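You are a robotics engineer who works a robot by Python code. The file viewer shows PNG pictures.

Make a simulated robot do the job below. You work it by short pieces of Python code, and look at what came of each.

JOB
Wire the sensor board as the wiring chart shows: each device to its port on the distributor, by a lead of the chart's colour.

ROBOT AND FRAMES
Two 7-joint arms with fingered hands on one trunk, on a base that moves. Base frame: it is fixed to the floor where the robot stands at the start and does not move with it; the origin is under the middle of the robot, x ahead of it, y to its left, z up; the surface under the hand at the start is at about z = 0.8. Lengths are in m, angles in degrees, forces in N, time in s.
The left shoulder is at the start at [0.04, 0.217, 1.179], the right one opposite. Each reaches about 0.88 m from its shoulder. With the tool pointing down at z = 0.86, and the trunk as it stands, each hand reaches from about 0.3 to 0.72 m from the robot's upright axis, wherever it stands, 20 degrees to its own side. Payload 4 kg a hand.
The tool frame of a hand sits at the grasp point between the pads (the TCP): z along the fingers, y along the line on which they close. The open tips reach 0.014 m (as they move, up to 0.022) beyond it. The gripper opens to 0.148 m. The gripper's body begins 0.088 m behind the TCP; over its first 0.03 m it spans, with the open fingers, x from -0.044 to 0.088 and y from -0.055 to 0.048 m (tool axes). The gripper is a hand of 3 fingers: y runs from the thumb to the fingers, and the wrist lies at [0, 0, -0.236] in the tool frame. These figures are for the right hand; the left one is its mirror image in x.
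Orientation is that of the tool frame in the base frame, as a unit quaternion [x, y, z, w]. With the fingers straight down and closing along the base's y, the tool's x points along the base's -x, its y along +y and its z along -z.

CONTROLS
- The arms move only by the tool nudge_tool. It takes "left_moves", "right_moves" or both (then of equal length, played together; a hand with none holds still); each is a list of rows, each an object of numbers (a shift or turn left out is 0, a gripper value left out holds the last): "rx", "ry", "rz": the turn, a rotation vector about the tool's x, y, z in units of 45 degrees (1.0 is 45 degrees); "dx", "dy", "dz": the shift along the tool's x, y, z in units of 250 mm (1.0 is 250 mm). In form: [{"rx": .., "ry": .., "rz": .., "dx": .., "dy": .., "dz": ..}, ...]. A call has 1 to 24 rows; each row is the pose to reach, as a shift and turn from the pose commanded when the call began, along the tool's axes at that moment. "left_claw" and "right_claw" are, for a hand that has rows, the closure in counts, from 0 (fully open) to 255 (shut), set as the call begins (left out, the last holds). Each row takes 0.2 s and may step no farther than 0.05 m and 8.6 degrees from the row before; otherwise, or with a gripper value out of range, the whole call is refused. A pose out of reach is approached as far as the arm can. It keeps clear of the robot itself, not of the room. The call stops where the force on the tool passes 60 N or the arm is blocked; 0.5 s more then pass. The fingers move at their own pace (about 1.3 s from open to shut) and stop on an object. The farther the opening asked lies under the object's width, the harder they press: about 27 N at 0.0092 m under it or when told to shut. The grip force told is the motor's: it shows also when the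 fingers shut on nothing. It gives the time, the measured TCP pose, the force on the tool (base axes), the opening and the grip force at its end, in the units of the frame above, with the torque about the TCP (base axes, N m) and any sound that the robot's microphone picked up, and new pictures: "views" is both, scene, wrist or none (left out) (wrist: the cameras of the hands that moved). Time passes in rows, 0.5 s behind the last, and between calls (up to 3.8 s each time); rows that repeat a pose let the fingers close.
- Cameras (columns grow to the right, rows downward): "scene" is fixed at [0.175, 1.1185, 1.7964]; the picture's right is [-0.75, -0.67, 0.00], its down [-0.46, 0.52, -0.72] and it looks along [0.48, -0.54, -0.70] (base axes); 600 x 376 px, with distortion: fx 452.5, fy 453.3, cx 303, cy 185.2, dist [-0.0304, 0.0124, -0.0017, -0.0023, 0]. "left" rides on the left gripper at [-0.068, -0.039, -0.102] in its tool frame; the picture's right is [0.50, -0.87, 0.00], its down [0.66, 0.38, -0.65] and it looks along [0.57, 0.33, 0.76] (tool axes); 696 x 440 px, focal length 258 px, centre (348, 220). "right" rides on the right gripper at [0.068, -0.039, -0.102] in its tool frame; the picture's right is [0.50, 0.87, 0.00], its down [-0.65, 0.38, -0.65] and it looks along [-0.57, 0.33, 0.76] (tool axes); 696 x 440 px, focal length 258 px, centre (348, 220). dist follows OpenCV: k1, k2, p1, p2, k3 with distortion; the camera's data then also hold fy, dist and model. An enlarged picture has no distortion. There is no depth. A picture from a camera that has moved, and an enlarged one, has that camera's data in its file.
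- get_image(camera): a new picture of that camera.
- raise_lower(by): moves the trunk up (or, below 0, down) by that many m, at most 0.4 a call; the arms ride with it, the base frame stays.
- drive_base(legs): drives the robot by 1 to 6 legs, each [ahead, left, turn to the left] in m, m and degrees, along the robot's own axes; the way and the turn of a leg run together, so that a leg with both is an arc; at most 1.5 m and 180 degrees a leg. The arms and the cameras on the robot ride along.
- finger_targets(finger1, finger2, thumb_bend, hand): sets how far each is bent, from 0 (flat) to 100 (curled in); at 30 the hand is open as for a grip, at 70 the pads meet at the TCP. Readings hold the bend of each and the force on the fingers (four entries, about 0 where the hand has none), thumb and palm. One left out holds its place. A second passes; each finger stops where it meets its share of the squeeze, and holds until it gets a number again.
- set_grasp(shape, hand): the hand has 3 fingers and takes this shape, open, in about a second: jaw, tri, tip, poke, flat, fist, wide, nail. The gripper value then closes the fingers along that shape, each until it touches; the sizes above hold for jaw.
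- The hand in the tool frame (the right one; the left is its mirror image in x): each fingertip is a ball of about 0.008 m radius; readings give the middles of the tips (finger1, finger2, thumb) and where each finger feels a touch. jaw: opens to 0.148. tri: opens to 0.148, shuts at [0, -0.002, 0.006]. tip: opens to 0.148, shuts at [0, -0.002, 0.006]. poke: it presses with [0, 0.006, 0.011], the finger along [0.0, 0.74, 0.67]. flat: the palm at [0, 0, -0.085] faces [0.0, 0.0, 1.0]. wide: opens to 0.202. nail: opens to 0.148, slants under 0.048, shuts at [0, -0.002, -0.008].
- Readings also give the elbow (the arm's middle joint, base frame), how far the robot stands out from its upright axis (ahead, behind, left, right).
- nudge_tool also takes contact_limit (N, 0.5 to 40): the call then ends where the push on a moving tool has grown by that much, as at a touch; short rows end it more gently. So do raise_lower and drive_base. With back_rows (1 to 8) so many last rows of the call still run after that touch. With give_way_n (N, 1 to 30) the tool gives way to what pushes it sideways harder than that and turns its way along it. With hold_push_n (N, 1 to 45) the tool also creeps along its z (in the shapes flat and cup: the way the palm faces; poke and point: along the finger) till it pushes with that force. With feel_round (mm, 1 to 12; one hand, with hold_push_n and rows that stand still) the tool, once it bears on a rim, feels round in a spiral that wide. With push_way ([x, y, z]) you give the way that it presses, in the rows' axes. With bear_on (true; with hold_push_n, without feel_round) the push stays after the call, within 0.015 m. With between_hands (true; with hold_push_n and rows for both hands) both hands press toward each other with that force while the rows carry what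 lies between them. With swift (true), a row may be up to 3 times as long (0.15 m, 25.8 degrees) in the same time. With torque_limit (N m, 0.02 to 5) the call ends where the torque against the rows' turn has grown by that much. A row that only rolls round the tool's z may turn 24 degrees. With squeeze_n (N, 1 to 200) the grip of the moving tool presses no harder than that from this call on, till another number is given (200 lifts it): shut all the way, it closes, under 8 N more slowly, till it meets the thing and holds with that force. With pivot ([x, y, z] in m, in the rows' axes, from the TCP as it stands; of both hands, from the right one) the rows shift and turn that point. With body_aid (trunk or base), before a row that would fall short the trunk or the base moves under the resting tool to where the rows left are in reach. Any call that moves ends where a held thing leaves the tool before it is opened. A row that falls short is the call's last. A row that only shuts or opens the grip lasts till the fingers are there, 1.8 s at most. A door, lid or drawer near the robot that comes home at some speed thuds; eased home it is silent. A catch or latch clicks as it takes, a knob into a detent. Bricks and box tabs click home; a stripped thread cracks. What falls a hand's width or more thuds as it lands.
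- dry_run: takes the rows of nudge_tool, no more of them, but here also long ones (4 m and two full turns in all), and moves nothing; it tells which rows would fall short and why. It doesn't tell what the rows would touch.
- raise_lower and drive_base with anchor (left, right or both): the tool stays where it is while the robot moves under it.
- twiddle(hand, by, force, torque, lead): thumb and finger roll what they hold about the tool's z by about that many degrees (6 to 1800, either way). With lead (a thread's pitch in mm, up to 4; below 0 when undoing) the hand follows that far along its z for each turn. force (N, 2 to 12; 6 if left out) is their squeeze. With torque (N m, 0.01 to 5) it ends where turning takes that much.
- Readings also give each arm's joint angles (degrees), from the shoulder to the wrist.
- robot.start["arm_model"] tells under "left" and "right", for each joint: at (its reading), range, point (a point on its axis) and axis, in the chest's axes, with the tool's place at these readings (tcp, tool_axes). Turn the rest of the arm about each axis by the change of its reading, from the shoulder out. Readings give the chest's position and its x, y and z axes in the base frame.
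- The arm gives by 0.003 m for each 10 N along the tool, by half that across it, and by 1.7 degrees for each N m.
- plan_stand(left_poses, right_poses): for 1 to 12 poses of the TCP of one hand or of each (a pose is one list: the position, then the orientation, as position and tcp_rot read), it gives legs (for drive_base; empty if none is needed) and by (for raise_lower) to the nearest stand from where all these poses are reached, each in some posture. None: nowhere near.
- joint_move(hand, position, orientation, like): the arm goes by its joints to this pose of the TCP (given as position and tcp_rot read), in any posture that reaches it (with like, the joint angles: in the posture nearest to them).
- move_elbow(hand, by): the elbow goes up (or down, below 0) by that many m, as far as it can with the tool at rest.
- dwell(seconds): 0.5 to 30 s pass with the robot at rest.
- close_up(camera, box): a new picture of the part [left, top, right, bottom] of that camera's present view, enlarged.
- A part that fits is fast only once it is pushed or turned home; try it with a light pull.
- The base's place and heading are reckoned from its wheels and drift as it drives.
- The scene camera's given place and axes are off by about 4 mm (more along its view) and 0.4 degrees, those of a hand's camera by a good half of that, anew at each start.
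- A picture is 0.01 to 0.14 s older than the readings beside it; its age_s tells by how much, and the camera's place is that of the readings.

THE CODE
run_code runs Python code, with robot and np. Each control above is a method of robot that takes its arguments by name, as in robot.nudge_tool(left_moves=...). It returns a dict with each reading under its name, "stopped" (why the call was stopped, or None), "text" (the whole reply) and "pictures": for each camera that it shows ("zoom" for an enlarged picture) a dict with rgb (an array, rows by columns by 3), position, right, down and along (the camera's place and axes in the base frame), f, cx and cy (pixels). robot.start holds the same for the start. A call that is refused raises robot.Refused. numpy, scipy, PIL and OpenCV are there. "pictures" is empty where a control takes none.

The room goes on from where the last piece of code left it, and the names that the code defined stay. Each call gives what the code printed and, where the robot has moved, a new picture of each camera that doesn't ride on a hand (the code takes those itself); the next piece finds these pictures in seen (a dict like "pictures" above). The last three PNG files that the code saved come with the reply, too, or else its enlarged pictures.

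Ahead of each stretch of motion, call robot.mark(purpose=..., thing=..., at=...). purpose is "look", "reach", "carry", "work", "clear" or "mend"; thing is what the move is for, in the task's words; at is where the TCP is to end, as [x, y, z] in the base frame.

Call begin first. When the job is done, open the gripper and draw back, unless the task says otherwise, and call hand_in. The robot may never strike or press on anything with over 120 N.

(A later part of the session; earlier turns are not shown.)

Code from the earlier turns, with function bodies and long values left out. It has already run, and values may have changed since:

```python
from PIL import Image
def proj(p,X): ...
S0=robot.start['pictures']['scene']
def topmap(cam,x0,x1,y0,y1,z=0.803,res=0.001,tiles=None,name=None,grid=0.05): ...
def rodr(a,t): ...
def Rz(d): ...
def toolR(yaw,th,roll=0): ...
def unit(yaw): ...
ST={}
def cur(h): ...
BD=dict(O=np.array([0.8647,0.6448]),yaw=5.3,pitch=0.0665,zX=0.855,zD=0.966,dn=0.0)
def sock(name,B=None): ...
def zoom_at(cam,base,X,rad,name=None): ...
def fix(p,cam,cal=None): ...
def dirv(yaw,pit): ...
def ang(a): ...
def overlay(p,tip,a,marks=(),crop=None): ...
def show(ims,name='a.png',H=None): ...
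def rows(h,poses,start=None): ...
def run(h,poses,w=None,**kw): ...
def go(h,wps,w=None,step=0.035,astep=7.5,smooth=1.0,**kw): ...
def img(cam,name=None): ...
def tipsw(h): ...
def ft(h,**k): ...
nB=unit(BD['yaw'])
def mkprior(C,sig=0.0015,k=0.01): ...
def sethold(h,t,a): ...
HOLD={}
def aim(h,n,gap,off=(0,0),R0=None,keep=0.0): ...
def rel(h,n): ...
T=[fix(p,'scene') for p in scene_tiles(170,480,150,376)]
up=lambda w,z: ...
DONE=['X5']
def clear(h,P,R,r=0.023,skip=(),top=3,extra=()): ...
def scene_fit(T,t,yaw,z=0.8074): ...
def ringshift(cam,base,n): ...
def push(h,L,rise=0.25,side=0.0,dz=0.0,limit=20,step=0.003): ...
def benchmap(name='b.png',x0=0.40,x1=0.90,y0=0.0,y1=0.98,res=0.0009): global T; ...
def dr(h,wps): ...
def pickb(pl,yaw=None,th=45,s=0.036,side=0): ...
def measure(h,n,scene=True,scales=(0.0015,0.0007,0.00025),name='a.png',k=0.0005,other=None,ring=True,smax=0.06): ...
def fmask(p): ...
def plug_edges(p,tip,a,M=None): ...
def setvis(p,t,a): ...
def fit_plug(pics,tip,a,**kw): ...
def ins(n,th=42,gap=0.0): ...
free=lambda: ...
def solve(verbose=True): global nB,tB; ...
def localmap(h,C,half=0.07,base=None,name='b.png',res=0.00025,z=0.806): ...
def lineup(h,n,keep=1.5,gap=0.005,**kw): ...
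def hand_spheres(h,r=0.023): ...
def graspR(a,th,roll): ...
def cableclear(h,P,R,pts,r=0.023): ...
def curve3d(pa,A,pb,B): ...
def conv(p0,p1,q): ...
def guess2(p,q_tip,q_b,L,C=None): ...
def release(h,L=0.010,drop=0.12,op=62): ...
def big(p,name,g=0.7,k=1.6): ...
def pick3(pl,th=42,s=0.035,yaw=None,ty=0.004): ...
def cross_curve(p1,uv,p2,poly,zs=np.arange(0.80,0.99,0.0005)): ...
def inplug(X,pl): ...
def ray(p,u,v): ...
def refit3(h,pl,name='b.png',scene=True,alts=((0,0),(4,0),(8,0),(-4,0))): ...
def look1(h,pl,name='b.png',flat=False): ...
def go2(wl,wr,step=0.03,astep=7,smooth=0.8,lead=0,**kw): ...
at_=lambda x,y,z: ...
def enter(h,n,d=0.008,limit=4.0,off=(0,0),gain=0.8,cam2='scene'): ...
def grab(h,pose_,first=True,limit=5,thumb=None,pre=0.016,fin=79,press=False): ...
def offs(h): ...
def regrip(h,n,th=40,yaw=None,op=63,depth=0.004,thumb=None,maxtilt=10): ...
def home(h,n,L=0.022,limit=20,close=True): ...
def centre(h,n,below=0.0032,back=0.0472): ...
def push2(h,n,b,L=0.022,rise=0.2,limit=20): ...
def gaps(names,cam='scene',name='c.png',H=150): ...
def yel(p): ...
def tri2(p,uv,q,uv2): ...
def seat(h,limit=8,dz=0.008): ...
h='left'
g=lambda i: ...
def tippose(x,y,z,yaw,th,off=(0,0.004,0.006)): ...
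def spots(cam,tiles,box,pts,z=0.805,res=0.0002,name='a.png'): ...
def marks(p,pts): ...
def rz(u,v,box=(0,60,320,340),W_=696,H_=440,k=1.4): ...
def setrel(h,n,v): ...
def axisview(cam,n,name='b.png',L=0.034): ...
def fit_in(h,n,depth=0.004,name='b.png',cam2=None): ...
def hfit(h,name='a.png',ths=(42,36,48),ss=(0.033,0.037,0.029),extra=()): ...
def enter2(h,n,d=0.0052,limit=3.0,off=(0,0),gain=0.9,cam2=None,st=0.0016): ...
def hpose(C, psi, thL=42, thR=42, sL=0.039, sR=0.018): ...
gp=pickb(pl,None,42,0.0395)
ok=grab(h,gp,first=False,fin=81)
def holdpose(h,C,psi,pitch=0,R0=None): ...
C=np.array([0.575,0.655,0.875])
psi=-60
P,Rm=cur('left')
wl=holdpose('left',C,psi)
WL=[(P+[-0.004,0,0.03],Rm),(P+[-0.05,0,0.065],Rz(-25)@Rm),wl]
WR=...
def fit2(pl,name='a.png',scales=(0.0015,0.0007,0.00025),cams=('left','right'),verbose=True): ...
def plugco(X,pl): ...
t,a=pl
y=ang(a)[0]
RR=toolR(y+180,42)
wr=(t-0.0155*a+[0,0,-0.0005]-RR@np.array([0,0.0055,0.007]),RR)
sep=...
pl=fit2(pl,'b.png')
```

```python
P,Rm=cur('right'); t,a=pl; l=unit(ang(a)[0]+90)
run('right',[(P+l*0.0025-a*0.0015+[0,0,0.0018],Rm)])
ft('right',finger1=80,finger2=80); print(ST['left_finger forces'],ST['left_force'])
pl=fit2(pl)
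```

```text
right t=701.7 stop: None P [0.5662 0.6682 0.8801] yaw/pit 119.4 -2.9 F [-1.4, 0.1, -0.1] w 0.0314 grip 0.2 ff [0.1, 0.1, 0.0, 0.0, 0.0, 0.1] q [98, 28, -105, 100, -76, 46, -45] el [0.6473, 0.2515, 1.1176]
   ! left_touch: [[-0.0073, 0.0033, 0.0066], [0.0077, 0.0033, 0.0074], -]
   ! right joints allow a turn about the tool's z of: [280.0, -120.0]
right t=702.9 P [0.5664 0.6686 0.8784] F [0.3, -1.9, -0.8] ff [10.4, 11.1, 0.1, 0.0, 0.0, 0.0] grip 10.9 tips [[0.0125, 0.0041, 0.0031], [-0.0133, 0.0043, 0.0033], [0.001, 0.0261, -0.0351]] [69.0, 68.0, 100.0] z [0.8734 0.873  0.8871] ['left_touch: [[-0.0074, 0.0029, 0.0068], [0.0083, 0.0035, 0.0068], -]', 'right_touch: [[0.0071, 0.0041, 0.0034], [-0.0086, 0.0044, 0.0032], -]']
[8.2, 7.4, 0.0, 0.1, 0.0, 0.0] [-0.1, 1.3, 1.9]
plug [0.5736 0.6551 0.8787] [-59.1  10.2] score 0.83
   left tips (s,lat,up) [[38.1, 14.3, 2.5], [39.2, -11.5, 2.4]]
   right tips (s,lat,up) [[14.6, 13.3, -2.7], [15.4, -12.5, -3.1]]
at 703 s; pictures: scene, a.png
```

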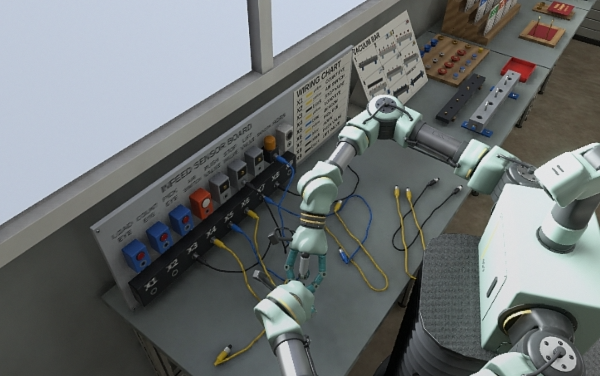

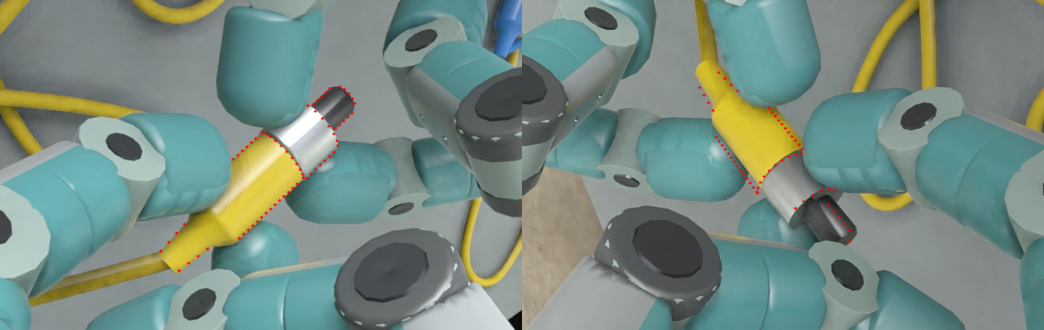

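```python
robot.mark(purpose='reach',thing='boot of the yellow plug',at=[float(x) for x in cur('left')[0]-pl[1]*0.012])
ft('left',finger1=63,finger2=63); print(ST['right_finger forces'],ST['right_fingertips'])
pl=fit2(pl)
```

```text
left t=703.8 P [0.5527 0.6911 0.8814] F [-0.3, 0.6, -0.6] ff [0.1, 0.1, 0.1, 0.0, 0.0, 0.1] grip 0.0 tips [[-0.0185, 0.0099, 0.0061], [0.0194, 0.0099, 0.0056], [-0.0001, 0.0245, -0.0274]] [63.0, 63.0, 95.0] z [0.8702 0.8709 0.8866] ['right_touch: [[0.0073, 0.0035, 0.0027], [-0.0082, 0.0027, 0.0032], -]']
[11.1, 11.0, 0.1, 0.0, 0.0, 0.0] [[0.0119, 0.003, 0.002], [-0.0126, 0.0031, 0.003], [0.001, 0.0261, -0.0351]]
plug [0.572  0.6543 0.8759] [-60.5   4.1] score 0.83
   left tips (s,lat,up) [[45.1, 19.8, -2.5], [46.3, -18.1, -1.7]]
   right tips (s,lat,up) [[13.8, 14.6, 2.1], [14.5, -9.9, 1.2]]
at 704 s; pictures: scene, a.png
```

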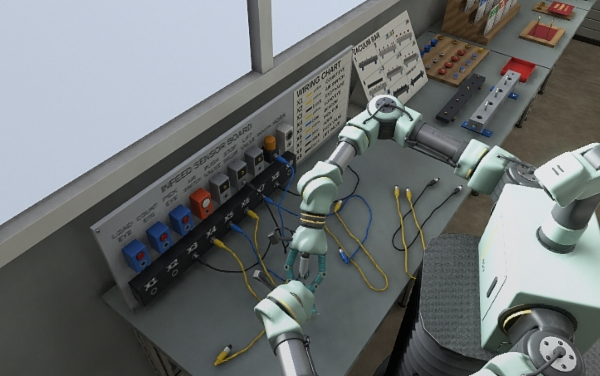

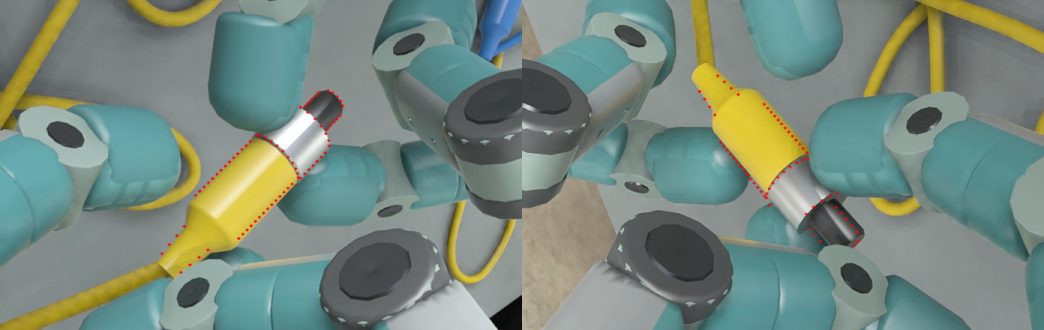

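```python
h='left'; P,Rm=cur(h); t,a=pl; ah=unit(ang(a)[0]); l=unit(ang(a)[0]+90)
run(h,[(P-ah*0.005+[0,0,-0.0015],Rm),(P-ah*0.0098+[0,0,-0.003],Rm)])
print([plugco(X,pl) for X in tipsw(h)[:2]])
ft(h,finger1=80,finger2=80); print(ST['right_finger forces'],ST['right_force'])
pl=fit2(pl)
```

```text
left t=704.8 stop: None P [0.5491 0.6975 0.8778] yaw/pit -62.0 -5.0 F [0.2, 0.4, -0.4] w 0.0261 grip 0.0 ff [0.0, 0.0, 0.0, 0.0, 0.0, 0.0] q [95, 44, -101, 105, -78, 57, -56] el [0.2278, 0.9525, 1.0984]
   ! right_touch: [[0.0067, 0.0027, 0.0018], [-0.0082, 0.0024, 0.0028], -]
   ! left joints allow a turn about the tool's z of: [110.0, -260.0]
[[53.3, 19.6, -4.9], [53.4, -16.9, -5.6]]
left t=706.1 P [0.549  0.6977 0.8779] F [-1.0, 0.4, -1.5] ff [0.0, 0.0, 0.0, 0.1, 0.0, 0.0] grip 0.1 tips [[-0.005, -0.0021, -0.002], [0.0045, -0.0021, -0.0011], [-0.0003, 0.0246, -0.0309]] [74.0, 74.0, 96.0] z [0.8807 0.8801 0.8857] ['right_touch: [[0.0076, 0.0013, 0.0016], [-0.0082, 0.0018, 0.002], -]']
[11.7, 11.6, 0.0, 0.0, 0.0, 0.0] [-0.5, -1.1, 0.5]
plug [0.5719 0.6529 0.8736] [-59.1 -16.4] score 0.84
   left tips (s,lat,up) [[49.6, 8.4, -7.2], [49.3, -1.1, -7.7]]
   right tips (s,lat,up) [[15.3, 16.1, 0.7], [16.1, -9.0, -1.3]]
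at 706 s; pictures: scene, a.png
```

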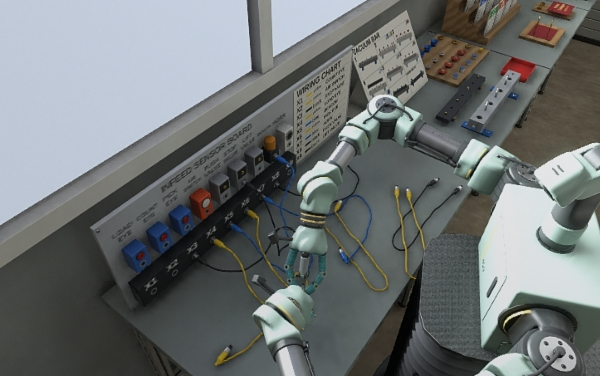

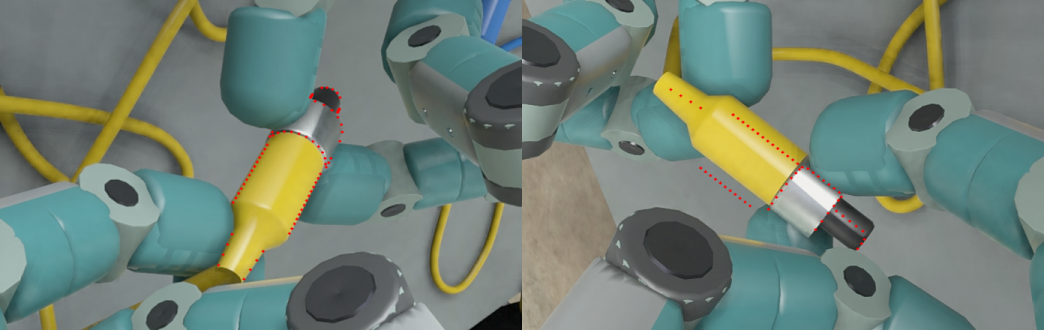

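```python
import re
def touch(r,h):
    for l in r['text'].split('\n'):
        if l.startswith(h+'_touch'):
            v=[list(map(float,m.split(','))) for m in re.findall(r'\[(-?[\d.]+, -?[\d.]+, -?[\d.]+)\]',l)]
            return np.array(v)
r=ft('left',finger1=63,finger2=63); tR=touch(r,'right'); print(tR)
def cfit(cam,C,yaw,p0,s0,free_yaw=0.0,pz=None,show_=True):
    # plug through the point C with known yaw: fits pitch and s in one camera
    pz=pz or fix(zoom_at(cam,fix(img(cam),cam),C+(s0-0.027)*dirv(yaw,p0),0.038),cam); best=None
    def pr(t,b):
        d=C-t; d=d-(d@b)*b; dy=(ang(b)[0]-yaw+180)%360-180
        return 0.02*(d@d)/0.001**2+0.02*(dy/2.0)**2
    for dp in (0,-7,7):
        for ds in (0,0.003,-0.003):
            a1=dirv(yaw,p0+dp); o=fit_plug([pz],C+(s0+ds)*a1,a1,flat=False,prior=pr,scales=(0.0012,0.0006,0.00025))
            if best is None or o[2]>best[2]: best=o
    t,a,s=best; print(cam,'plug',np.round(t,4),np.round(ang(a),1),'score %.2f'%s,'C at',plugco(C,(t,a)))
    return (t,a),overlay(pz,t,a),pz
PR,RR=cur('right'); CR=PR+RR@tR.mean(0); yR=ang(RR@np.array([0,-np.cos(np.radians(42)),np.sin(np.radians(42))]))[0]-180
plR,imR,pzR=cfit('right',CR,yR,-16,0.015); plL,imL,pzL=cfit('left',CR,yR,-16,0.015)
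for p_ in (plR,plL): print([plugco(X,p_) for X in tipsw('left')[:2]])
show([imL,imR],'a.png',H=330)
```

```text
left t=707.6 P [0.5491 0.6974 0.8782] F [0.1, -0.2, -0.1] ff [0.0, 0.1, 0.0, 0.0, 0.0, 0.1] grip 0.0 tips [[-0.0184, 0.0118, 0.0056], [0.0185, 0.0106, 0.0056], [0.0, 0.0244, -0.0295]] [63.0, 63.0, 95.0] z [0.8662 0.8673 0.8851] ['right_touch: [[0.0069, 0.0021, 0.0013], [-0.0085, 0.0021, 0.0023], -]']
[[ 0.0069  0.0021  0.0013]
 [-0.0085  0.0021  0.0023]]
right plug [0.5742 0.655  0.8754] [-60.5  -7.9] score 0.55 C at [15.0, -0.5, 0.2]
left plug [0.572  0.6553 0.8768] [-60.5  -8.4] score 0.52 C at [13.5, 1.3, -1.1]
[[52.5, 17.4, -16.6], [52.6, -19.5, -15.5]]
[[50.8, 19.2, -18.2], [50.9, -17.7, -17.2]]
at 708 s; pictures: scene, a.png
```

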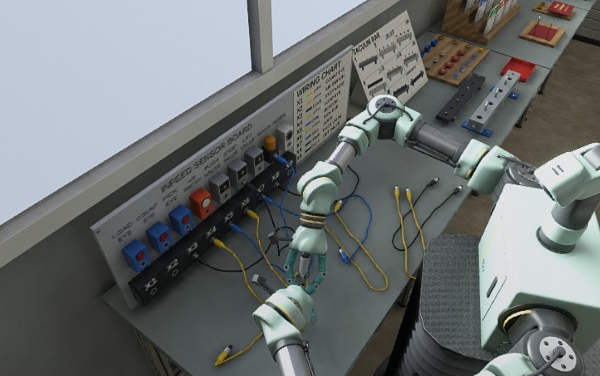

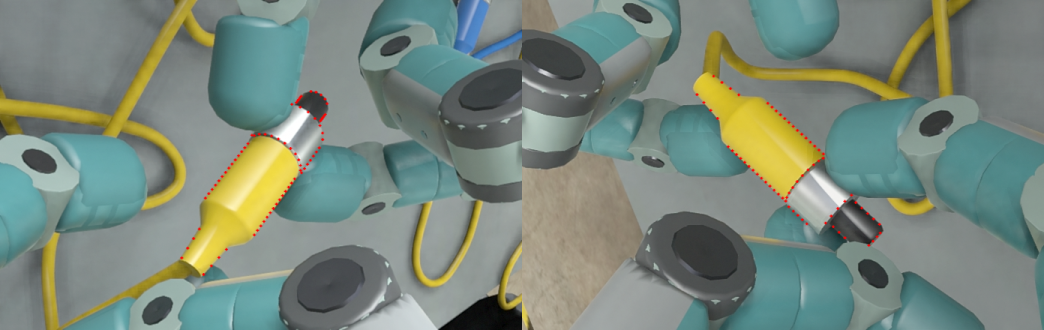

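```python
def sep2(wl,wr,r=0.014): return min(np.linalg.norm((wl[0]+wl[1]@c1)-(wr[0]+wr[1]@c2))-r1-r2 for _,c1,r1 in hand_spheres('left',r) for _,c2,r2 in hand_spheres('right',r))
def bootpose(pl,threl=38,s=0.0515,upv=-0.0003):
    t,a=pl; y,p_=ang(a); R=toolR(y,threl+p_); u=np.cross(a,unit(y+90))
    return t-s*a+u*upv-R@np.array([0,0.0048,0.006]),R
w=bootpose(plL); print('sep',sep2(w,cur('right')))
go('left',[w],step=0.007,astep=5)
plL,imL,pzL=cfit('left',CR,yR,-8,0.014); print([plugco(X,plL) for X in tipsw('left')[:2]])
P,Rm=cur('left'); print('contact point',plugco(P+Rm@np.array([0,0.0048,0.006]),plL))
show([imL],'a.png',H=330)
```

```text
sep 0.01439548702184019
left t=708.9 stop: None P [0.5478 0.7018 0.8908] yaw/pit -60.6 -15.4 F [-0.2, 0.5, 0.3] w 0.0257 grip 0.1 ff [0.1, 0.0, 0.0, 0.1, 0.0, 0.0] q [105, 40, -107, 105, -83, 62, -48] el [0.2466, 0.9375, 1.1416]
   ! right_touch: [[0.0069, 0.0023, 0.0015], [-0.0074, 0.0024, 0.0017], -]
   ! left joints allow a turn about the tool's z of: [120.0, -240.0]
left plug [0.5726 0.6554 0.8762] [-60.7  -8.3] score 0.56 C at [13.8, 0.7, -0.6]
[[60.0, 19.5, -4.8], [59.0, -17.4, -4.1]]
contact point [54.2, 1.1, -0.9]
at 709 s; pictures: scene, a.png
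```

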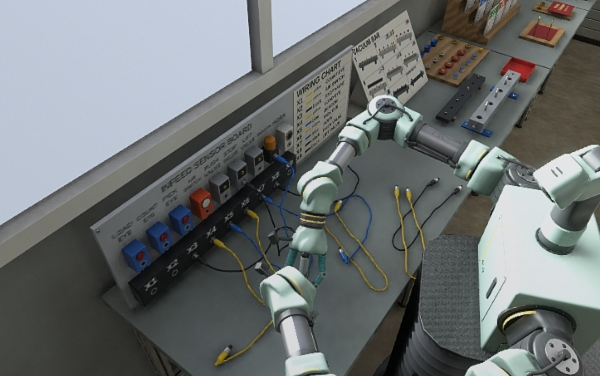

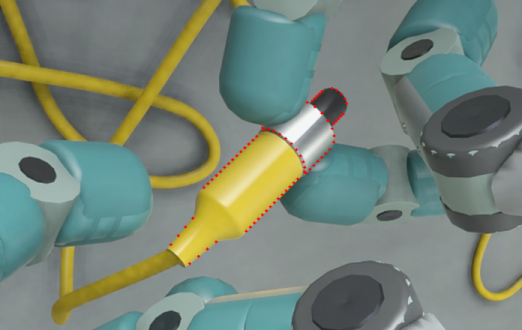

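```python
t,a=plL; l=unit(ang(a)[0]+90); P,Rm=cur('left')
run('left',[(P+a*0.003-l*0.0008+[0,0,0.0006],Rm)])
P,Rm=cur('left'); print('contact point',plugco(P+Rm@np.array([0,0.0048,0.006]),plL))
r=ft('left',finger1=80,finger2=80); print(ST['right_finger forces'])
PR,RR=cur('right'); CR=PR+RR@touch(r,'right').mean(0)
plL,imL,pzL=cfit('left',CR,yR,-14,0.014); print([plugco(X,plL) for X in tipsw('left')[:2]])
show([imL,g(zoom_at('right',fix(img('right'),'right'),plL[0]-0.035*plL[1],0.038)['rgb'])],'a.png',H=330)
```

```text
left t=709.7 stop: None P [0.5478 0.6977 0.8915] yaw/pit -60.6 -15.4 F [0.0, 1.2, 0.3] w 0.0257 grip 0.1 ff [0.0, 0.0, 0.1, 0.0, 0.1, 0.0] q [105, 39, -107, 106, -83, 62, -47] el [0.2487, 0.9333, 1.1446]
   ! right_touch: [[0.0069, 0.0023, 0.0013], [-0.008, 0.0019, 0.0024], -]
   ! left joints allow a turn about the tool's z of: [120.0, -240.0]
contact point [50.8, -0.9, 0.4]
left t=710.9 P [0.5486 0.6991 0.8892] F [-0.5, 1.8, -0.4] ff [9.7, 9.6, 0.1, 0.0, 0.1, 0.0] grip 9.9 tips [[-0.0091, 0.0007, 0.0009], [0.0078, 0.0014, 0.0001], [-0.0001, 0.0251, -0.0311]] [71.0, 72.0, 97.0] z [0.8881 0.8884 0.9038] ['left_touch: [[-0.004, 0.0007, 0.0002], [0.0016, 0.0011, 0.0007], -]', 'right_touch: [[0.0067, 0.0028, 0.0022], [-0.0081, 0.0019, 0.0015], -]']
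[11.6, 11.8, 0.0, 0.1, 0.0, 0.0]
left plug [0.5729 0.6549 0.8737] [-59.8 -17.2] score 0.52 C at [13.4, 0.4, -0.4]
[[52.4, 10.4, -1.1], [53.7, -6.5, -1.2]]
at 711 s; pictures: scene, a.png
```

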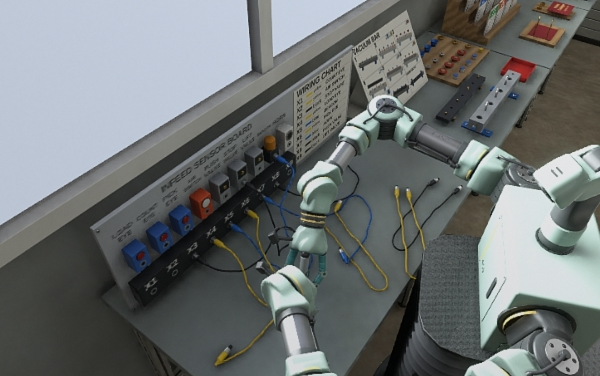

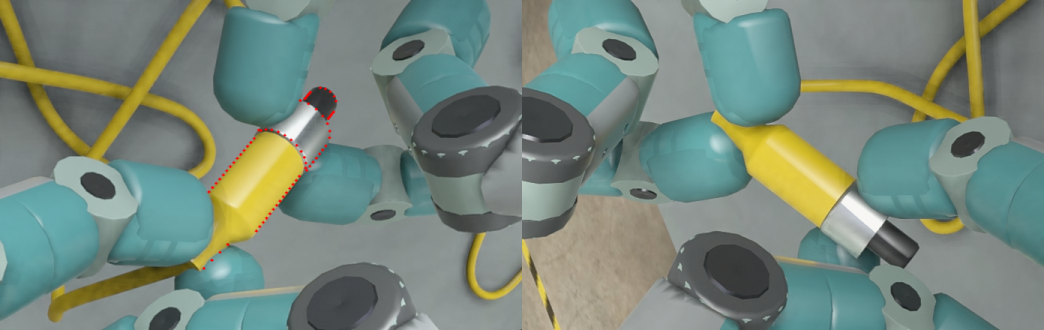

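```python
robot.mark(purpose='clear',thing='ring of the yellow plug',at=[float(x) for x in cur('right')[0]+unit(yR)*0.04])
r=ft('right',finger1=62,finger2=62); print(ST['left_finger forces'],ST['left_fingertips'])
P,Rm=cur('left'); CL=P+Rm@touch(r,'left').mean(0); yL=ang(Rm@np.array([0,-np.cos(np.radians(42)),np.sin(np.radians(42))]))[0]
plL,imL,pzL=cfit('left',CL,yL,-17,0.053); plR,imR,pzR=cfit('right',CL,yL,-17,0.053)
show([imL,imR],'a.png',H=330)
```

```text
right t=712.2 P [0.5669 0.6676 0.8798] F [-0.4, 0.1, 0.5] ff [0.0, 0.1, 0.0, 0.0, 0.0, 0.0] grip 0.0 tips [[0.0197, 0.011, 0.0064], [-0.0201, 0.0109, 0.0064], [-0.0003, 0.0274, -0.0359]] [62.0, 62.0, 99.0] z [0.8678 0.8677 0.8883] ['left_touch: [[-0.0038, 0.001, 0.0], [0.0016, -0.0003, 0.0014], -]']
[8.4, 9.3, 0.1, 0.0, 0.1, 0.1] [[-0.009, 0.0007, -0.0008], [0.008, 0.0, -0.0002], [-0.0001, 0.0251, -0.0311]]
left plug [0.574  0.6545 0.8805] [-59.5 -10.5] score 0.43 C at [51.3, 1.8, -1.3]
right plug [0.5752 0.6511 0.8797] [-59.9 -10.9] score 0.38 C at [55.0, 2.1, -1.4]
at 712 s; pictures: scene, a.png
```

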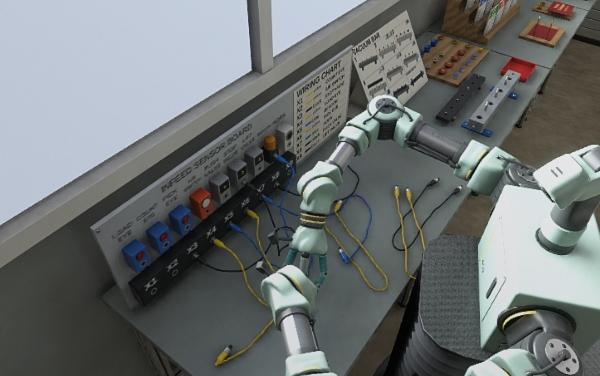

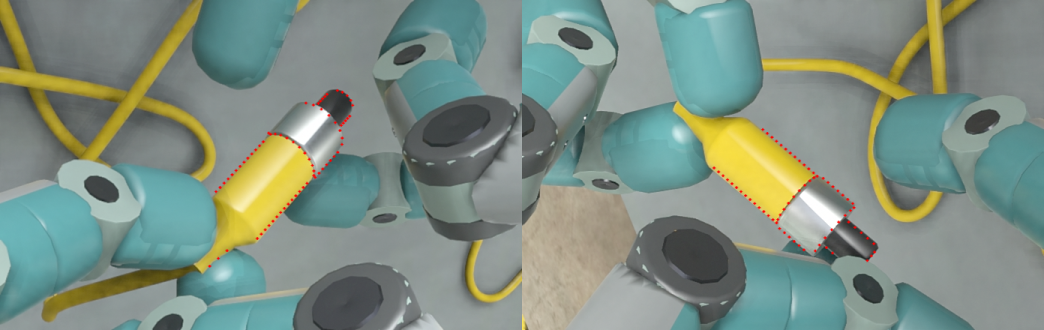

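```python
sethold('left',*plL); print(HOLD['left'],np.degrees(np.arcsin(HOLD['left'][1][2])))
def campose(h,P,R):
    m=1 if h=='right' else -1
    pos=P+R@np.array([m*0.068,-0.039,-0.102]); al=R@np.array([-m*0.57,0.33,0.76]); dn=R@np.array([-m*0.65,0.38,-0.65]); rt=np.cross(dn,al)
    return dict(position=pos,along=al/np.linalg.norm(al),down=dn/np.linalg.norm(dn),right=rt/np.linalg.norm(rt),f=258,cx=348,cy=220)
def seg_d(A,B_,X):
    d=B_-A; s=np.clip((X-A)@d/(d@d),0,1); return np.linalg.norm(A+s*d-X)
def viewpose(n,wl,other='right',xs=(0.60,0.64,0.68,0.72),ys=None,zs=(0.98,1.02,1.06),yaws=(45,60,75,90),ths=(42,55,70),top=6):
    S=sock(n); out=[]; hl='left' if other=='right' else 'right'; sg=-1 if other=='right' else 1
    SL=[(wl[0]+wl[1]@c,r) for _,c,r in hand_spheres(hl,0.012)]
    for x in xs:
      for y in (ys or [S[1]+sg*d for d in (0.14,0.18,0.22,0.26)]):
        for z in zs:
          for yw in yaws:
            for th in ths:
                P=np.array([x,y,z]); R=toolR(yw,th); c=campose(other,P,R); uv=[proj(c,S-nB*s) for s in (0,0.045)]
                if (S-c['position'])@c['along']<0 or not all(30<u[0]<666 and 25<u[1]<300 for u in uv): continue
                SR=[(P+R@q,r) for _,q,r in hand_spheres(other,0.022)]
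                if min(seg_d(c['position'],S-nB*s,q)-r for q,r in (SR[:18]+SL) for s in (0,0.02,0.03))<0.004: continue
                sp=min(np.linalg.norm(a-b)-r1-r2 for a,r1 in SL for b,r2 in SR)
                if sp<0.04: continue
                cl=int(clear(other,P,R,top=1)[0].split()[1])
                if cl<40: continue
                v=c['position']-S; d=np.linalg.norm(v); out.append((d/np.sqrt(1-(v@nB/d)**2),x,round(y,3),z,yw,th,round(sp,3),cl,np.round(uv[0]),np.round(Rz(-BD['yaw'])@v,2)))
    out.sort(key=lambda o:o[0])
    for o in out[:top]: print(np.round(o[0],3),*o[1:])
    return out
wD=aim('left','D3',0.005)
o=viewpose('D3',wD,top=12)
```

```text
(array([-0.0003, -0.0398,  0.0328]), array([-0.019 , -0.7643,  0.6445])) 40.13128239092035
0.296 0.72 0.628 0.98 45 42 0.067 77 [187.  38.] [-0.12 -0.21  0.11]
0.312 0.72 0.628 0.98 60 70 0.07 67 [316.  29.] [-0.12 -0.24  0.08]
0.312 0.72 0.628 1.02 45 42 0.057 85 [236.  53.] [-0.12 -0.21  0.15]
0.315 0.72 0.628 1.06 75 70 0.056 86 [420.  28.] [-0.1  -0.23  0.16]
0.319 0.72 0.628 0.98 45 55 0.068 77 [242.  58.] [-0.14 -0.22  0.1 ]
0.324 0.72 0.628 1.02 60 70 0.061 74 [353.  52.] [-0.12 -0.24  0.12]
0.327 0.72 0.588 0.98 45 42 0.106 72 [166.  56.] [-0.12 -0.25  0.11]
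0.328 0.72 0.628 1.06 60 55 0.054 100 [339.  40.] [-0.11 -0.22  0.18]
0.333 0.72 0.628 1.06 45 42 0.052 105 [274.  64.] [-0.12 -0.21  0.19]
0.333 0.72 0.628 1.02 45 55 0.06 83 [283.  74.] [-0.14 -0.22  0.14]
0.34 0.72 0.588 1.02 60 55 0.101 72 [281.  28.] [-0.12 -0.26  0.14]
0.34 0.72 0.628 1.06 60 70 0.051 96 [384.  71.] [-0.12 -0.24  0.16]
at 712 s; pictures: none, as the robot has not moved
```

```python
PR,RR=cur('right'); P,Rm=cur('left'); w=aim('left','D3',0.012)
WR=[(PR+unit(yR)*0.04+[0,0,0.004],RR),(np.array([0.64,0.58,0.96]),toolR(90,44)),(np.array([0.71,0.605,1.02]),toolR(50,48))]
WL=[(P+[0.02,0.035,0.025],Rm),(w[0]-nB*0.06+[0,0.005,-0.01],w[1]),w]
go2(WL,WR,step=0.02,astep=6,lead=-3,test=True)
print(robot.dry_run(left_moves=rows('left',WL+[aim('left','D3',-0.014)]),right_moves=rows('right',WR+WR[-1:]))['text'].split('\n')[0])
robot.mark(purpose='carry',thing='yellow plug from X6 to the PICK EYE',at=[float(x) for x in w[0]])
go2(WL,WR,step=0.02,astep=6,lead=-3)
measure('left','D3',scene=False,other='right',scales=(0.001,0.0005,0.00025),k=0.003)
Image.fromarray(g(img('right')['rgb'])).save('b.png')
```

```text
rows 21 hands apart 0.025 [('th2-dev3', 52), ('f10-dev3', 55), ('f21-bench', 86), ('f11-bench', 86)] [('f21-bench', 72), ('f11-bench', 72), ('f10-plugD6', 86), ('f11-plugD6', 107)]
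every row is in reach
rows 21 hands apart 0.025 [('th2-dev3', 52), ('f10-dev3', 55), ('f21-bench', 86), ('f11-bench', 86)] [('f21-bench', 72), ('f11-bench', 72), ('f10-plugD6', 86), ('f11-plugD6', 107)]
left t=717.9 stop: None P [0.7784 0.7616 0.9723] yaw/pit 4.3 -4.9 F [-0.6, 0.5, -0.8] w 0.0255 grip 8.9 ff [8.3, 9.6, 0.0, 0.0, 0.0, 0.0] q [109, 14, -111, 73, -114, 60, 24] el [0.3654, 0.8251, 1.1891]
right t=717.9 stop: None P [0.7089 0.6059 1.0206] yaw/pit 49.9 2.9 F [0.2, 0.1, 0.1] w 0.0311 grip 0.0 ff [0.1, 0.0, 0.0, 0.0, 0.1, 0.1] q [122, 34, -113, 115, -131, 61, 57] el [0.6075, 0.1989, 1.2394]
   ! left_touch: [[-0.0042, -0.0002, 0.0004], [0.0018, 0.0009, 0.0015], -]
   ! left joints allow a turn about the tool's z of: [200.0, -180.0]
   ! right joints allow a turn about the tool's z of: [160.0, -260.0]
cam shift [-0.9 -0.5 -0.6] was [-12.6  -1.8   2.6  -0.1   0. ] now (n,t,z,yaw,pitch) [-13.2  -0.2  -0.6  -1.   -3.2] score 1.09 s 51.4 pinch off [-0.1 -0.6 -1.6] th 43
at 718 s; pictures: scene, a.png, b.png
```

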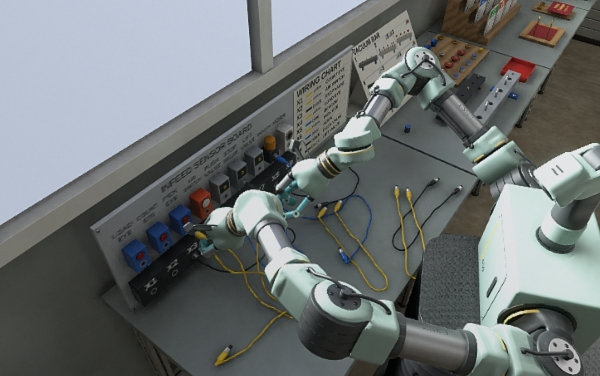

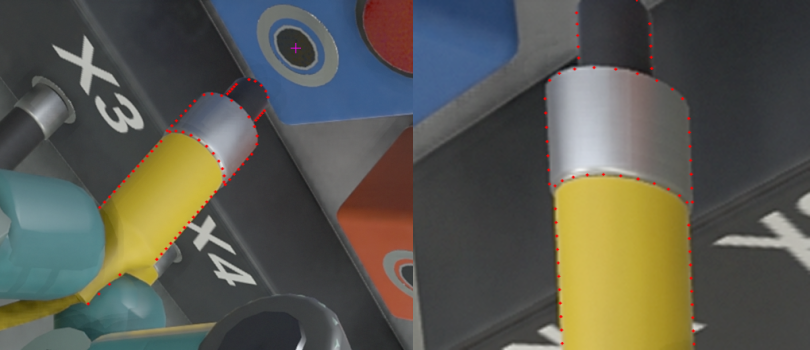

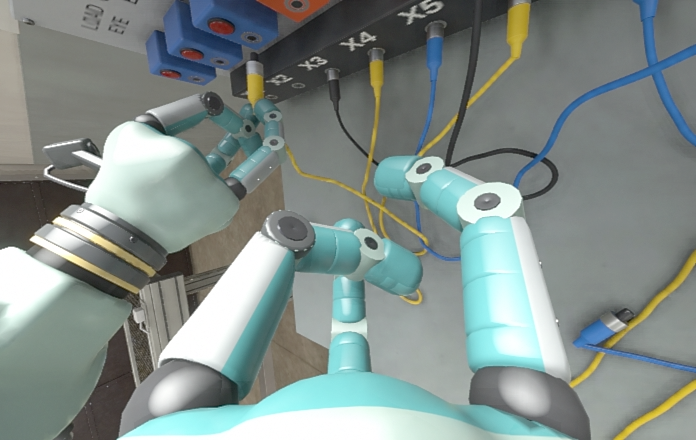

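```python
def measure2(h,n,other,scales=(0.001,0.0005,0.00025),name='a.png',k=0.002):
    P,Rm=cur(h); tt,at=HOLD[h]; t0=P+Rm@tt; a0=Rm@at; pics=[]
    for c in (h,other):
        base=fix(img(c) if c!='scene' else S0,c); p=fix(zoom_at(c,base,t0-a0*0.020,0.034),c); d=ringshift(c,base,n); p['position']=p['position']+d; p['smax']=0.06; pics.append(p); print(c,'shift',np.round(d*1000,1),end=' ')
    tp=np.array(ST[h+'_fingertips']); C=P+Rm@((tp[0]+tp[1])/2+[0,0.0005,0.0005]); best=None
    for ds,dy,dp in ((0,0,0),(-0.003,0,0),(0.003,0,0),(0,0,-4),(0,0,4)):
        y,pt=ang(a0); a1=dirv(y+dy,pt+dp); o=fit_plug(pics,t0-0.045*a0+(0.045+ds)*a1,a1,flat=False,prior=mkprior(C,k=k),scales=scales)
        if best is None or o[2]>best[2]: best=o
    t,a,s=best; old=rel(h,n); sethold(h,t,a); d=C-t
    print('\nwas',old,'now (n,t,z,yaw,pitch)',rel(h,n),'score %.2f'%s,'s %.1f'%(-d@a*1000),'pinch off',np.round(1000*Rz(-BD['yaw'])@(d-(d@a)*a),1),'th %.0f'%np.degrees(np.arcsin(HOLD[h][1][2])))
    show([overlay(p,t,a,[sock(n)]) for p in pics],name,H=300)
h='left'; CAM2='right'
w=aim(h,'D3',0.0035,keep=0.5)
go(h,[w],step=0.007,astep=4)
measure2(h,'D3','right')
show([axisview(h,'D3',None),axisview('right','D3',None)],'b.png',H=230)
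```

```text
left t=718.8 stop: None P [0.7886 0.7619 0.9713] yaw/pit 5.1 -2.1 F [-0.2, -1.1, -1.6] w 0.0255 grip 9.3 ff [8.3, 9.3, 0.1, 0.0, 0.0, 0.0] q [108, 13, -111, 73, -118, 58, 29] el [0.3663, 0.8236, 1.1796]
   ! left_touch: [[-0.0039, -0.0002, 0.0001], [0.0023, 0.0, 0.0006], -]
   ! left joints allow a turn about the tool's z of: [200.0, -170.0]
left shift [ 0.   0.4 -0.2] right shift [ 0.3 -0.1  0.1] 
was [-3.  -0.1  0.9 -0.2 -0.3] now (n,t,z,yaw,pitch) [-2.1 -0.4 -0.   0.3 -0.8] score 1.06 s 52.2 pinch off [-0.   0.1 -0.4] th 44
at 719 s; pictures: scene, a.png, b.png
```

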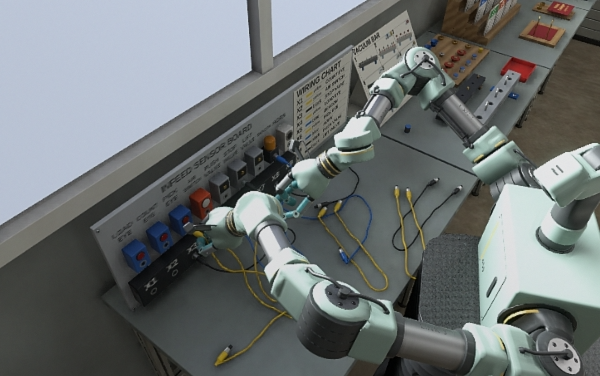

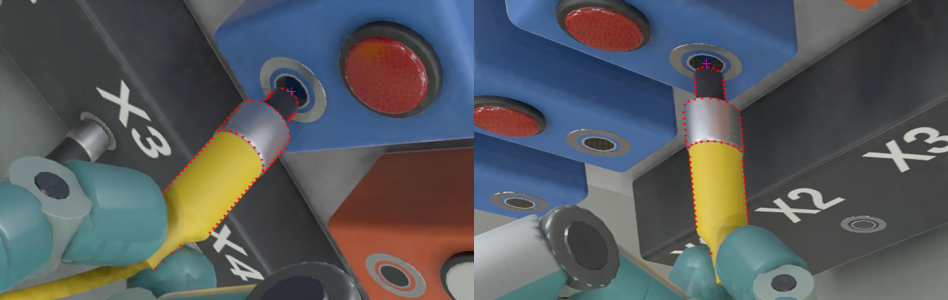

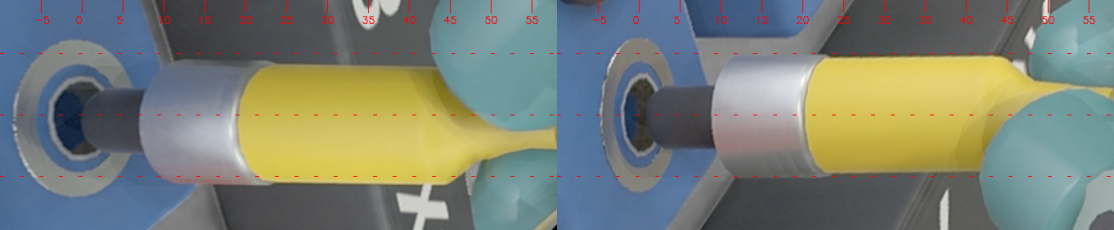

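```python
robot.mark(purpose='work',thing='yellow plug into the PICK EYE',at=[float(x) for x in cur(h)[0]+nB*0.022])
r=enter2(h,'D3',d=0.0045,limit=3.5,st=0.0022)
t,a=fit_in(h,'D3'); B=Rz(-BD['yaw']); e=1000*B@(t-sock('D3')); b=-50*B@a
if e[0]>2.5 and abs(b[1])<3.5 and abs(b[2])<3.5:
    r=push(h,0.020,rise=0.2,side=-0.7*b[1]/1000,dz=-0.7*b[2]/1000,limit=20)
    show([axisview(h,'D3',None),axisview(CAM2,'D3',None)],'a.png',H=230)
```

```text
left t=720.0 stop: None P [0.7946 0.7627 0.9715] yaw/pit 5.3 -2.0 F [-3.4, -0.2, -0.4] w 0.0255 grip 9.8 ff [9.2, 10.2, 0.1, 0.1, 0.0, 0.0] q [108, 12, -111, 70, -117, 58, 27] el [0.3685, 0.8163, 1.1789]
   ! left_touch: [[-0.0041, 0.0001, 0.0], [0.0023, 0.0004, 0.0006], -]
   ! left joints allow a turn about the tool's z of: [200.0, -170.0]
   rel [ 3.9  0.1  0.3  0.5 -0.7] F [-3.4  0.1 -0.4] [[-0.009, 0.0007, -0.0008], [0.0069, 0.0011, 0.0004]]
D3 nose [ 2.5 -0.3 -0.1] yaw,pitch [-0.2 -0.3] boot [-47.5  -0.1   0.2] score 1.00
at 720 s; pictures: scene, a.png, b.png
```

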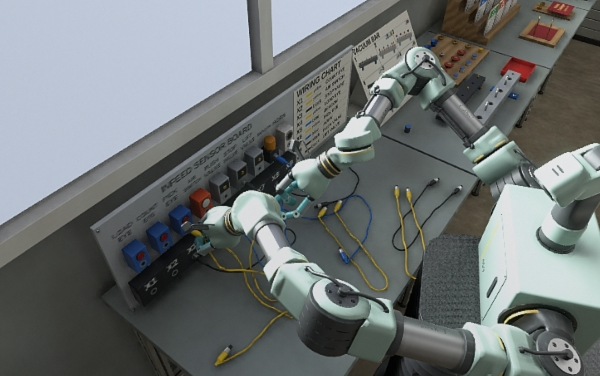

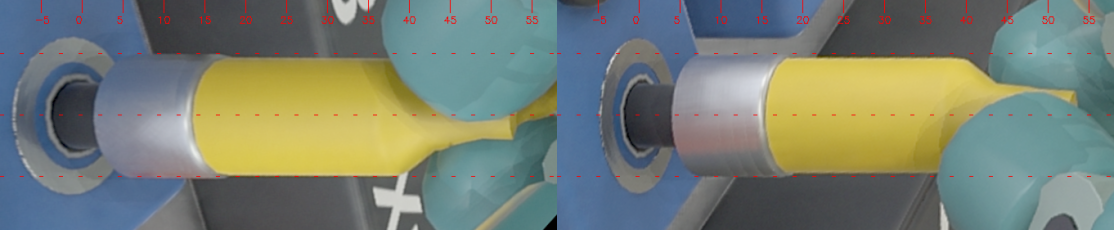

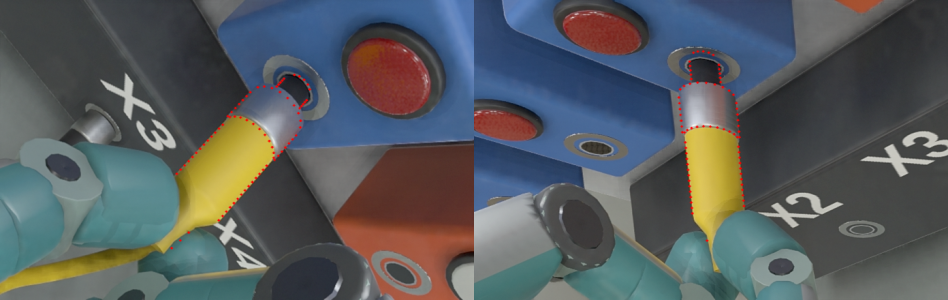

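```python
r=push(h,0.021,rise=0.2,limit=18)
show([axisview(h,'D3',None),axisview(CAM2,'D3',None)],'a.png',H=230)
```

```text
left t=722.0 stop: None P [0.8084 0.7634 0.9759] yaw/pit 5.3 -2.6 F [-19.4, -2.3, -1.7] w 0.0236 grip 15.2 ff [14.1, 15.6, 0.0, 0.1, 0.0, 0.0] q [107, 9, -110, 63, -114, 58, 21] el [0.3826, 0.8036, 1.17]
   ! left_touch: [[-0.005, 0.0062, 0.0014], [0.0031, 0.0061, 0.0024], -]
   ! left joints allow a turn about the tool's z of: [190.0, -180.0]
   ! heard: snap
   F(n,t,z) [-19.5  -0.6  -1.7] [[-0.009, 0.0064, 0.0012], [0.0084, 0.007, -0.0003]]
at 722 s; pictures: scene, a.png
```

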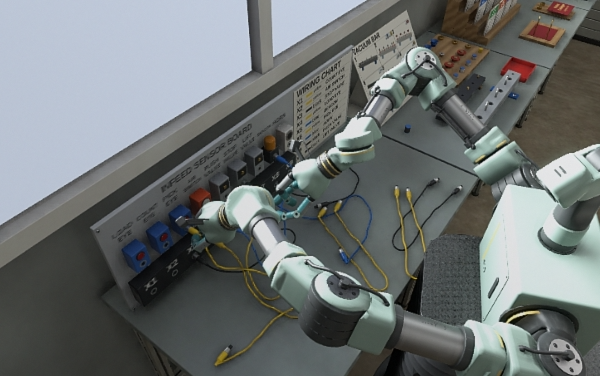

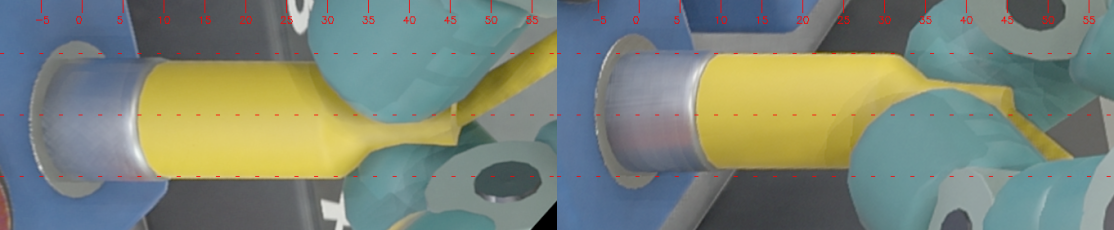

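```python
robot.mark(purpose='clear',thing='yellow plug in the PICK EYE',at=[float(x) for x in cur(h)[0]-nB*0.012])
release(h,L=0.010); DONE.append('D3')
gaps(['D3','X3','X4','X5'],cam='right',name='a.png')
benchmap('b.png',0.38,0.90,-0.05,0.98,0.0009)
Image.fromarray(g(img('right')['rgb'])).save('c.png')
```

```text
left t=722.9 stop: None P [0.8048 0.7642 0.9737] yaw/pit 5.2 -2.4 F [-5.0, -0.8, -2.0] w 0.023 grip 10.9 ff [11.0, 10.6, 0.1, 0.0, 0.1, 0.1] q [107, 11, -110, 66, -115, 58, 24] el [0.3772, 0.8112, 1.173]
   ! left_touch: [[-0.0039, 0.0034, 0.0014], [0.0019, 0.0029, 0.0011], -]
   ! left joints allow a turn about the tool's z of: [200.0, -170.0]
   F(n,t,z) [-5.  -0.4 -2. ]
left t=724.2 P [0.8051 0.7638 0.9748] F [-0.6, -0.3, 0.3] ff [0.0, 0.0, 0.0, 0.1, 0.1, 0.0] grip 0.1 tips [[-0.0202, 0.0119, 0.007], [0.0197, 0.0108, 0.0065], [-0.0004, 0.0254, -0.0311]] [62.0, 62.0, 96.0] z [0.9642 0.9603 0.9803] []
at 724 s; pictures: scene, a.png, b.png, c.png
```

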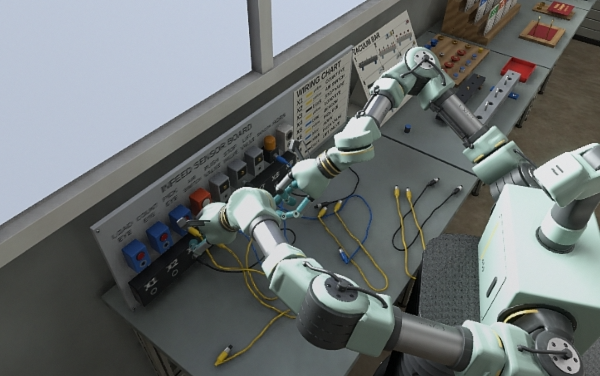

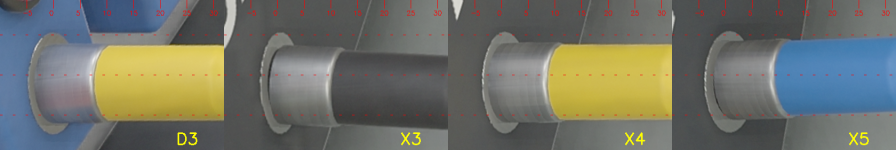

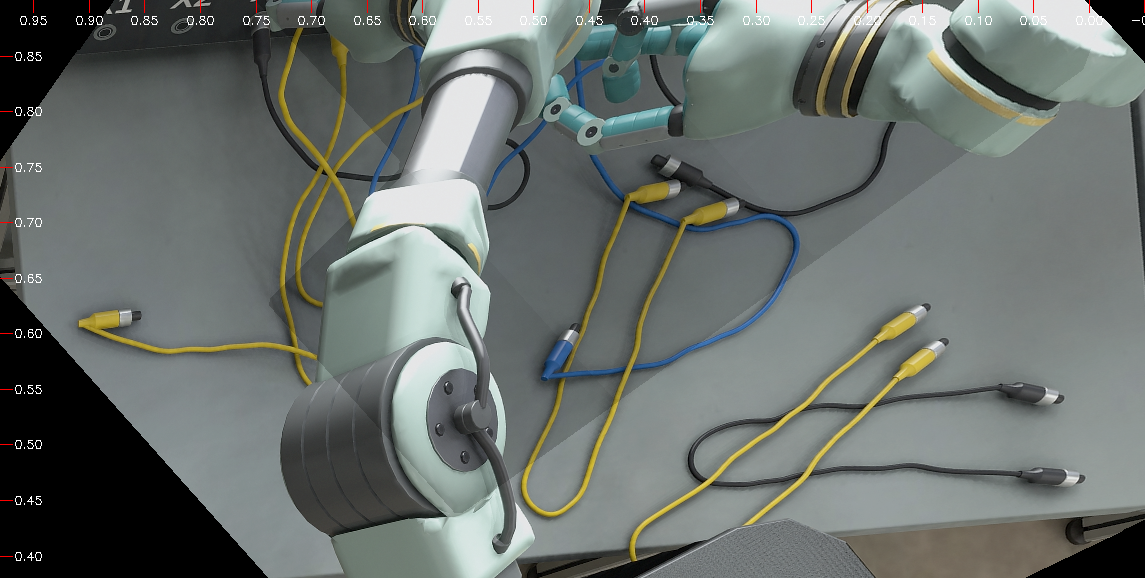

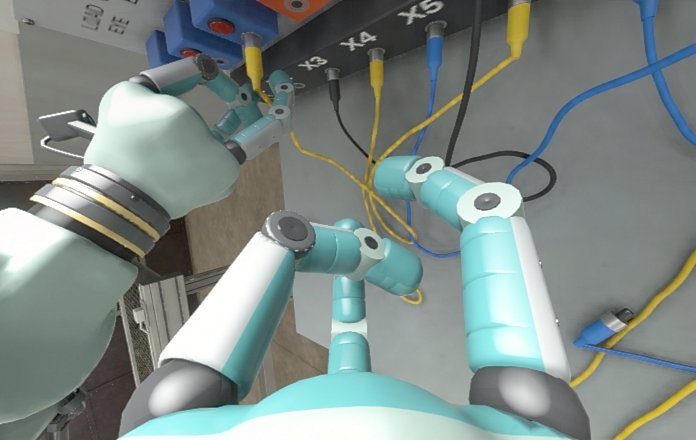

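```python
yc2,i1=scene_fit(T,(0.715,0.315),-66); yc1,i2=scene_fit(T,(0.733,0.37),-80); n2,i3=scene_fit(T,(0.755,0.396),64); c2,i4=scene_fit(T,(0.608,0.465),-25)
show([i1,i2,i3,i4],'a.png',H=250)
def pickr(pl,th=42,s=0.024,dyaw=0):
    # reverse hold: hand leans over the nose; s is where the closed tips should end
    R=toolR(ang(pl[1])[0]+180+dyaw,th); return pl[0]-(s-0.002)*pl[1]+[0,0,0.001]-R@np.array([0,0.008,0.006]),R
for th in (42,34):
    gp=pickr(yc2,th); print(clear('right',*gp,extra=[('Yc1',yc1),('N2',n2)],top=4))
    dr('right',[(np.array([0.66,0.45,1.0]),toolR(75,42)),up(gp,0.05),gp])
m=topmap('scene',0.64,0.80,0.24,0.46,tiles=T,name='b.png',res=0.0003)
```

```text
[0.7152 0.3152 0.8074] -72.9 0.58
[0.7305 0.3673 0.8074] -78.5 0.58
[0.7553 0.3957 0.8074] 64.1 0.54
[0.6048 0.463  0.8074] -33.7 0.51
['f10-N2 -6', 'f11-bench 9', 'f21-bench 9', 'th0-bench 11']
every row is in reach
['f10-N2 -6', 'f11-bench 12', 'f21-bench 12', 'th0-bench 14']
every row is in reach
at 724 s; pictures: scene, a.png, b.png
```

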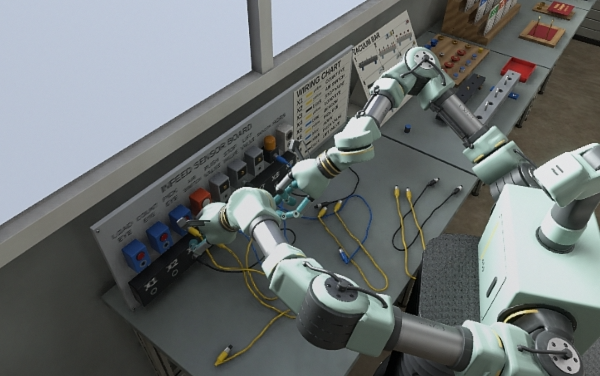

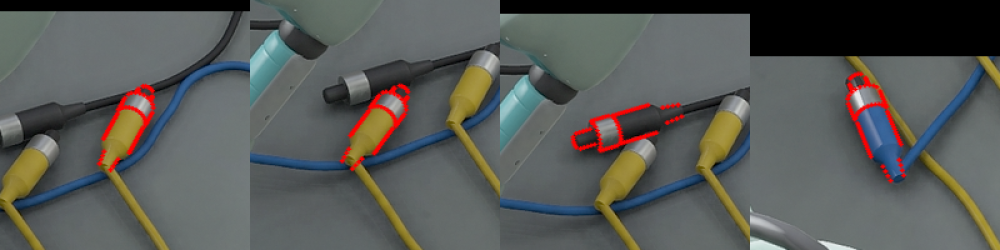

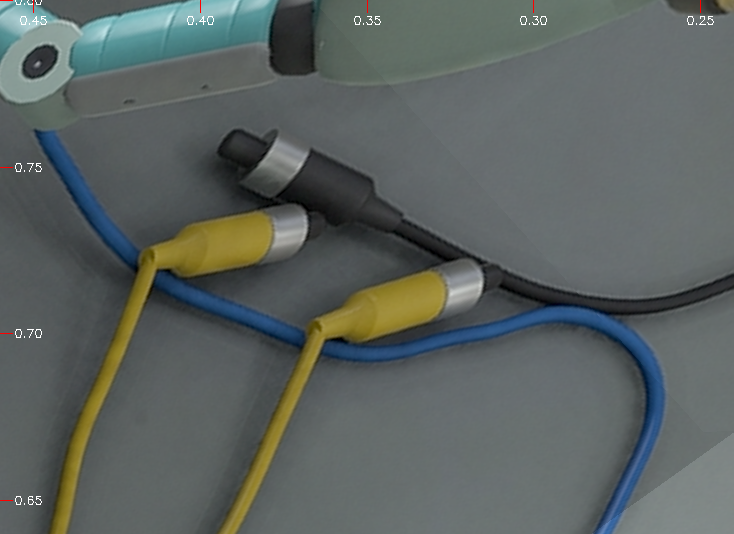

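```python
P,Rm=cur('left'); PR,RR=cur('right')
hk=lambda x,y,z,yw: tippose(x,y,z,yw,20)
WL=[(P+[0,0,0.028]-nB*0.012,Rm),(P+[-0.12,-0.005,0.035],toolR(-5,38)),hk(0.52,0.60,0.91,-25),hk(0.464,0.478,0.838,-35)]
WD=[hk(0.464,0.478,0.809,-35),hk(0.428,0.492,0.809,-40),hk(0.413,0.53,0.809,-50),hk(0.411,0.57,0.809,-55)]
WR=[(np.array([0.67,0.48,1.01]),toolR(70,44)),(np.array([0.69,0.30,0.92]),toolR(108,40))]
go2(WL,WR,step=0.028,astep=6,test=True)
print(robot.dry_run(left_moves=rows('left',WL+WD),right_moves=rows('right',WR+WR[-1:]*6))['text'].split('\n')[0])
m=topmap('scene',0.37,0.62,0.36,0.62,tiles=T,name='b.png',res=0.0004)
```

```text
rows 21 hands apart 0.104 [('f20-plugD3', 3), ('f10-plugD3', 5), ('f21-bench', 45), ('f11-bench', 45)] [('f10-plugD6', 91), ('cam-dev9', 102), ('f11-bench', 112), ('f11-plugD8', 115)]
every row is in reach
at 724 s; pictures: scene, b.png
```

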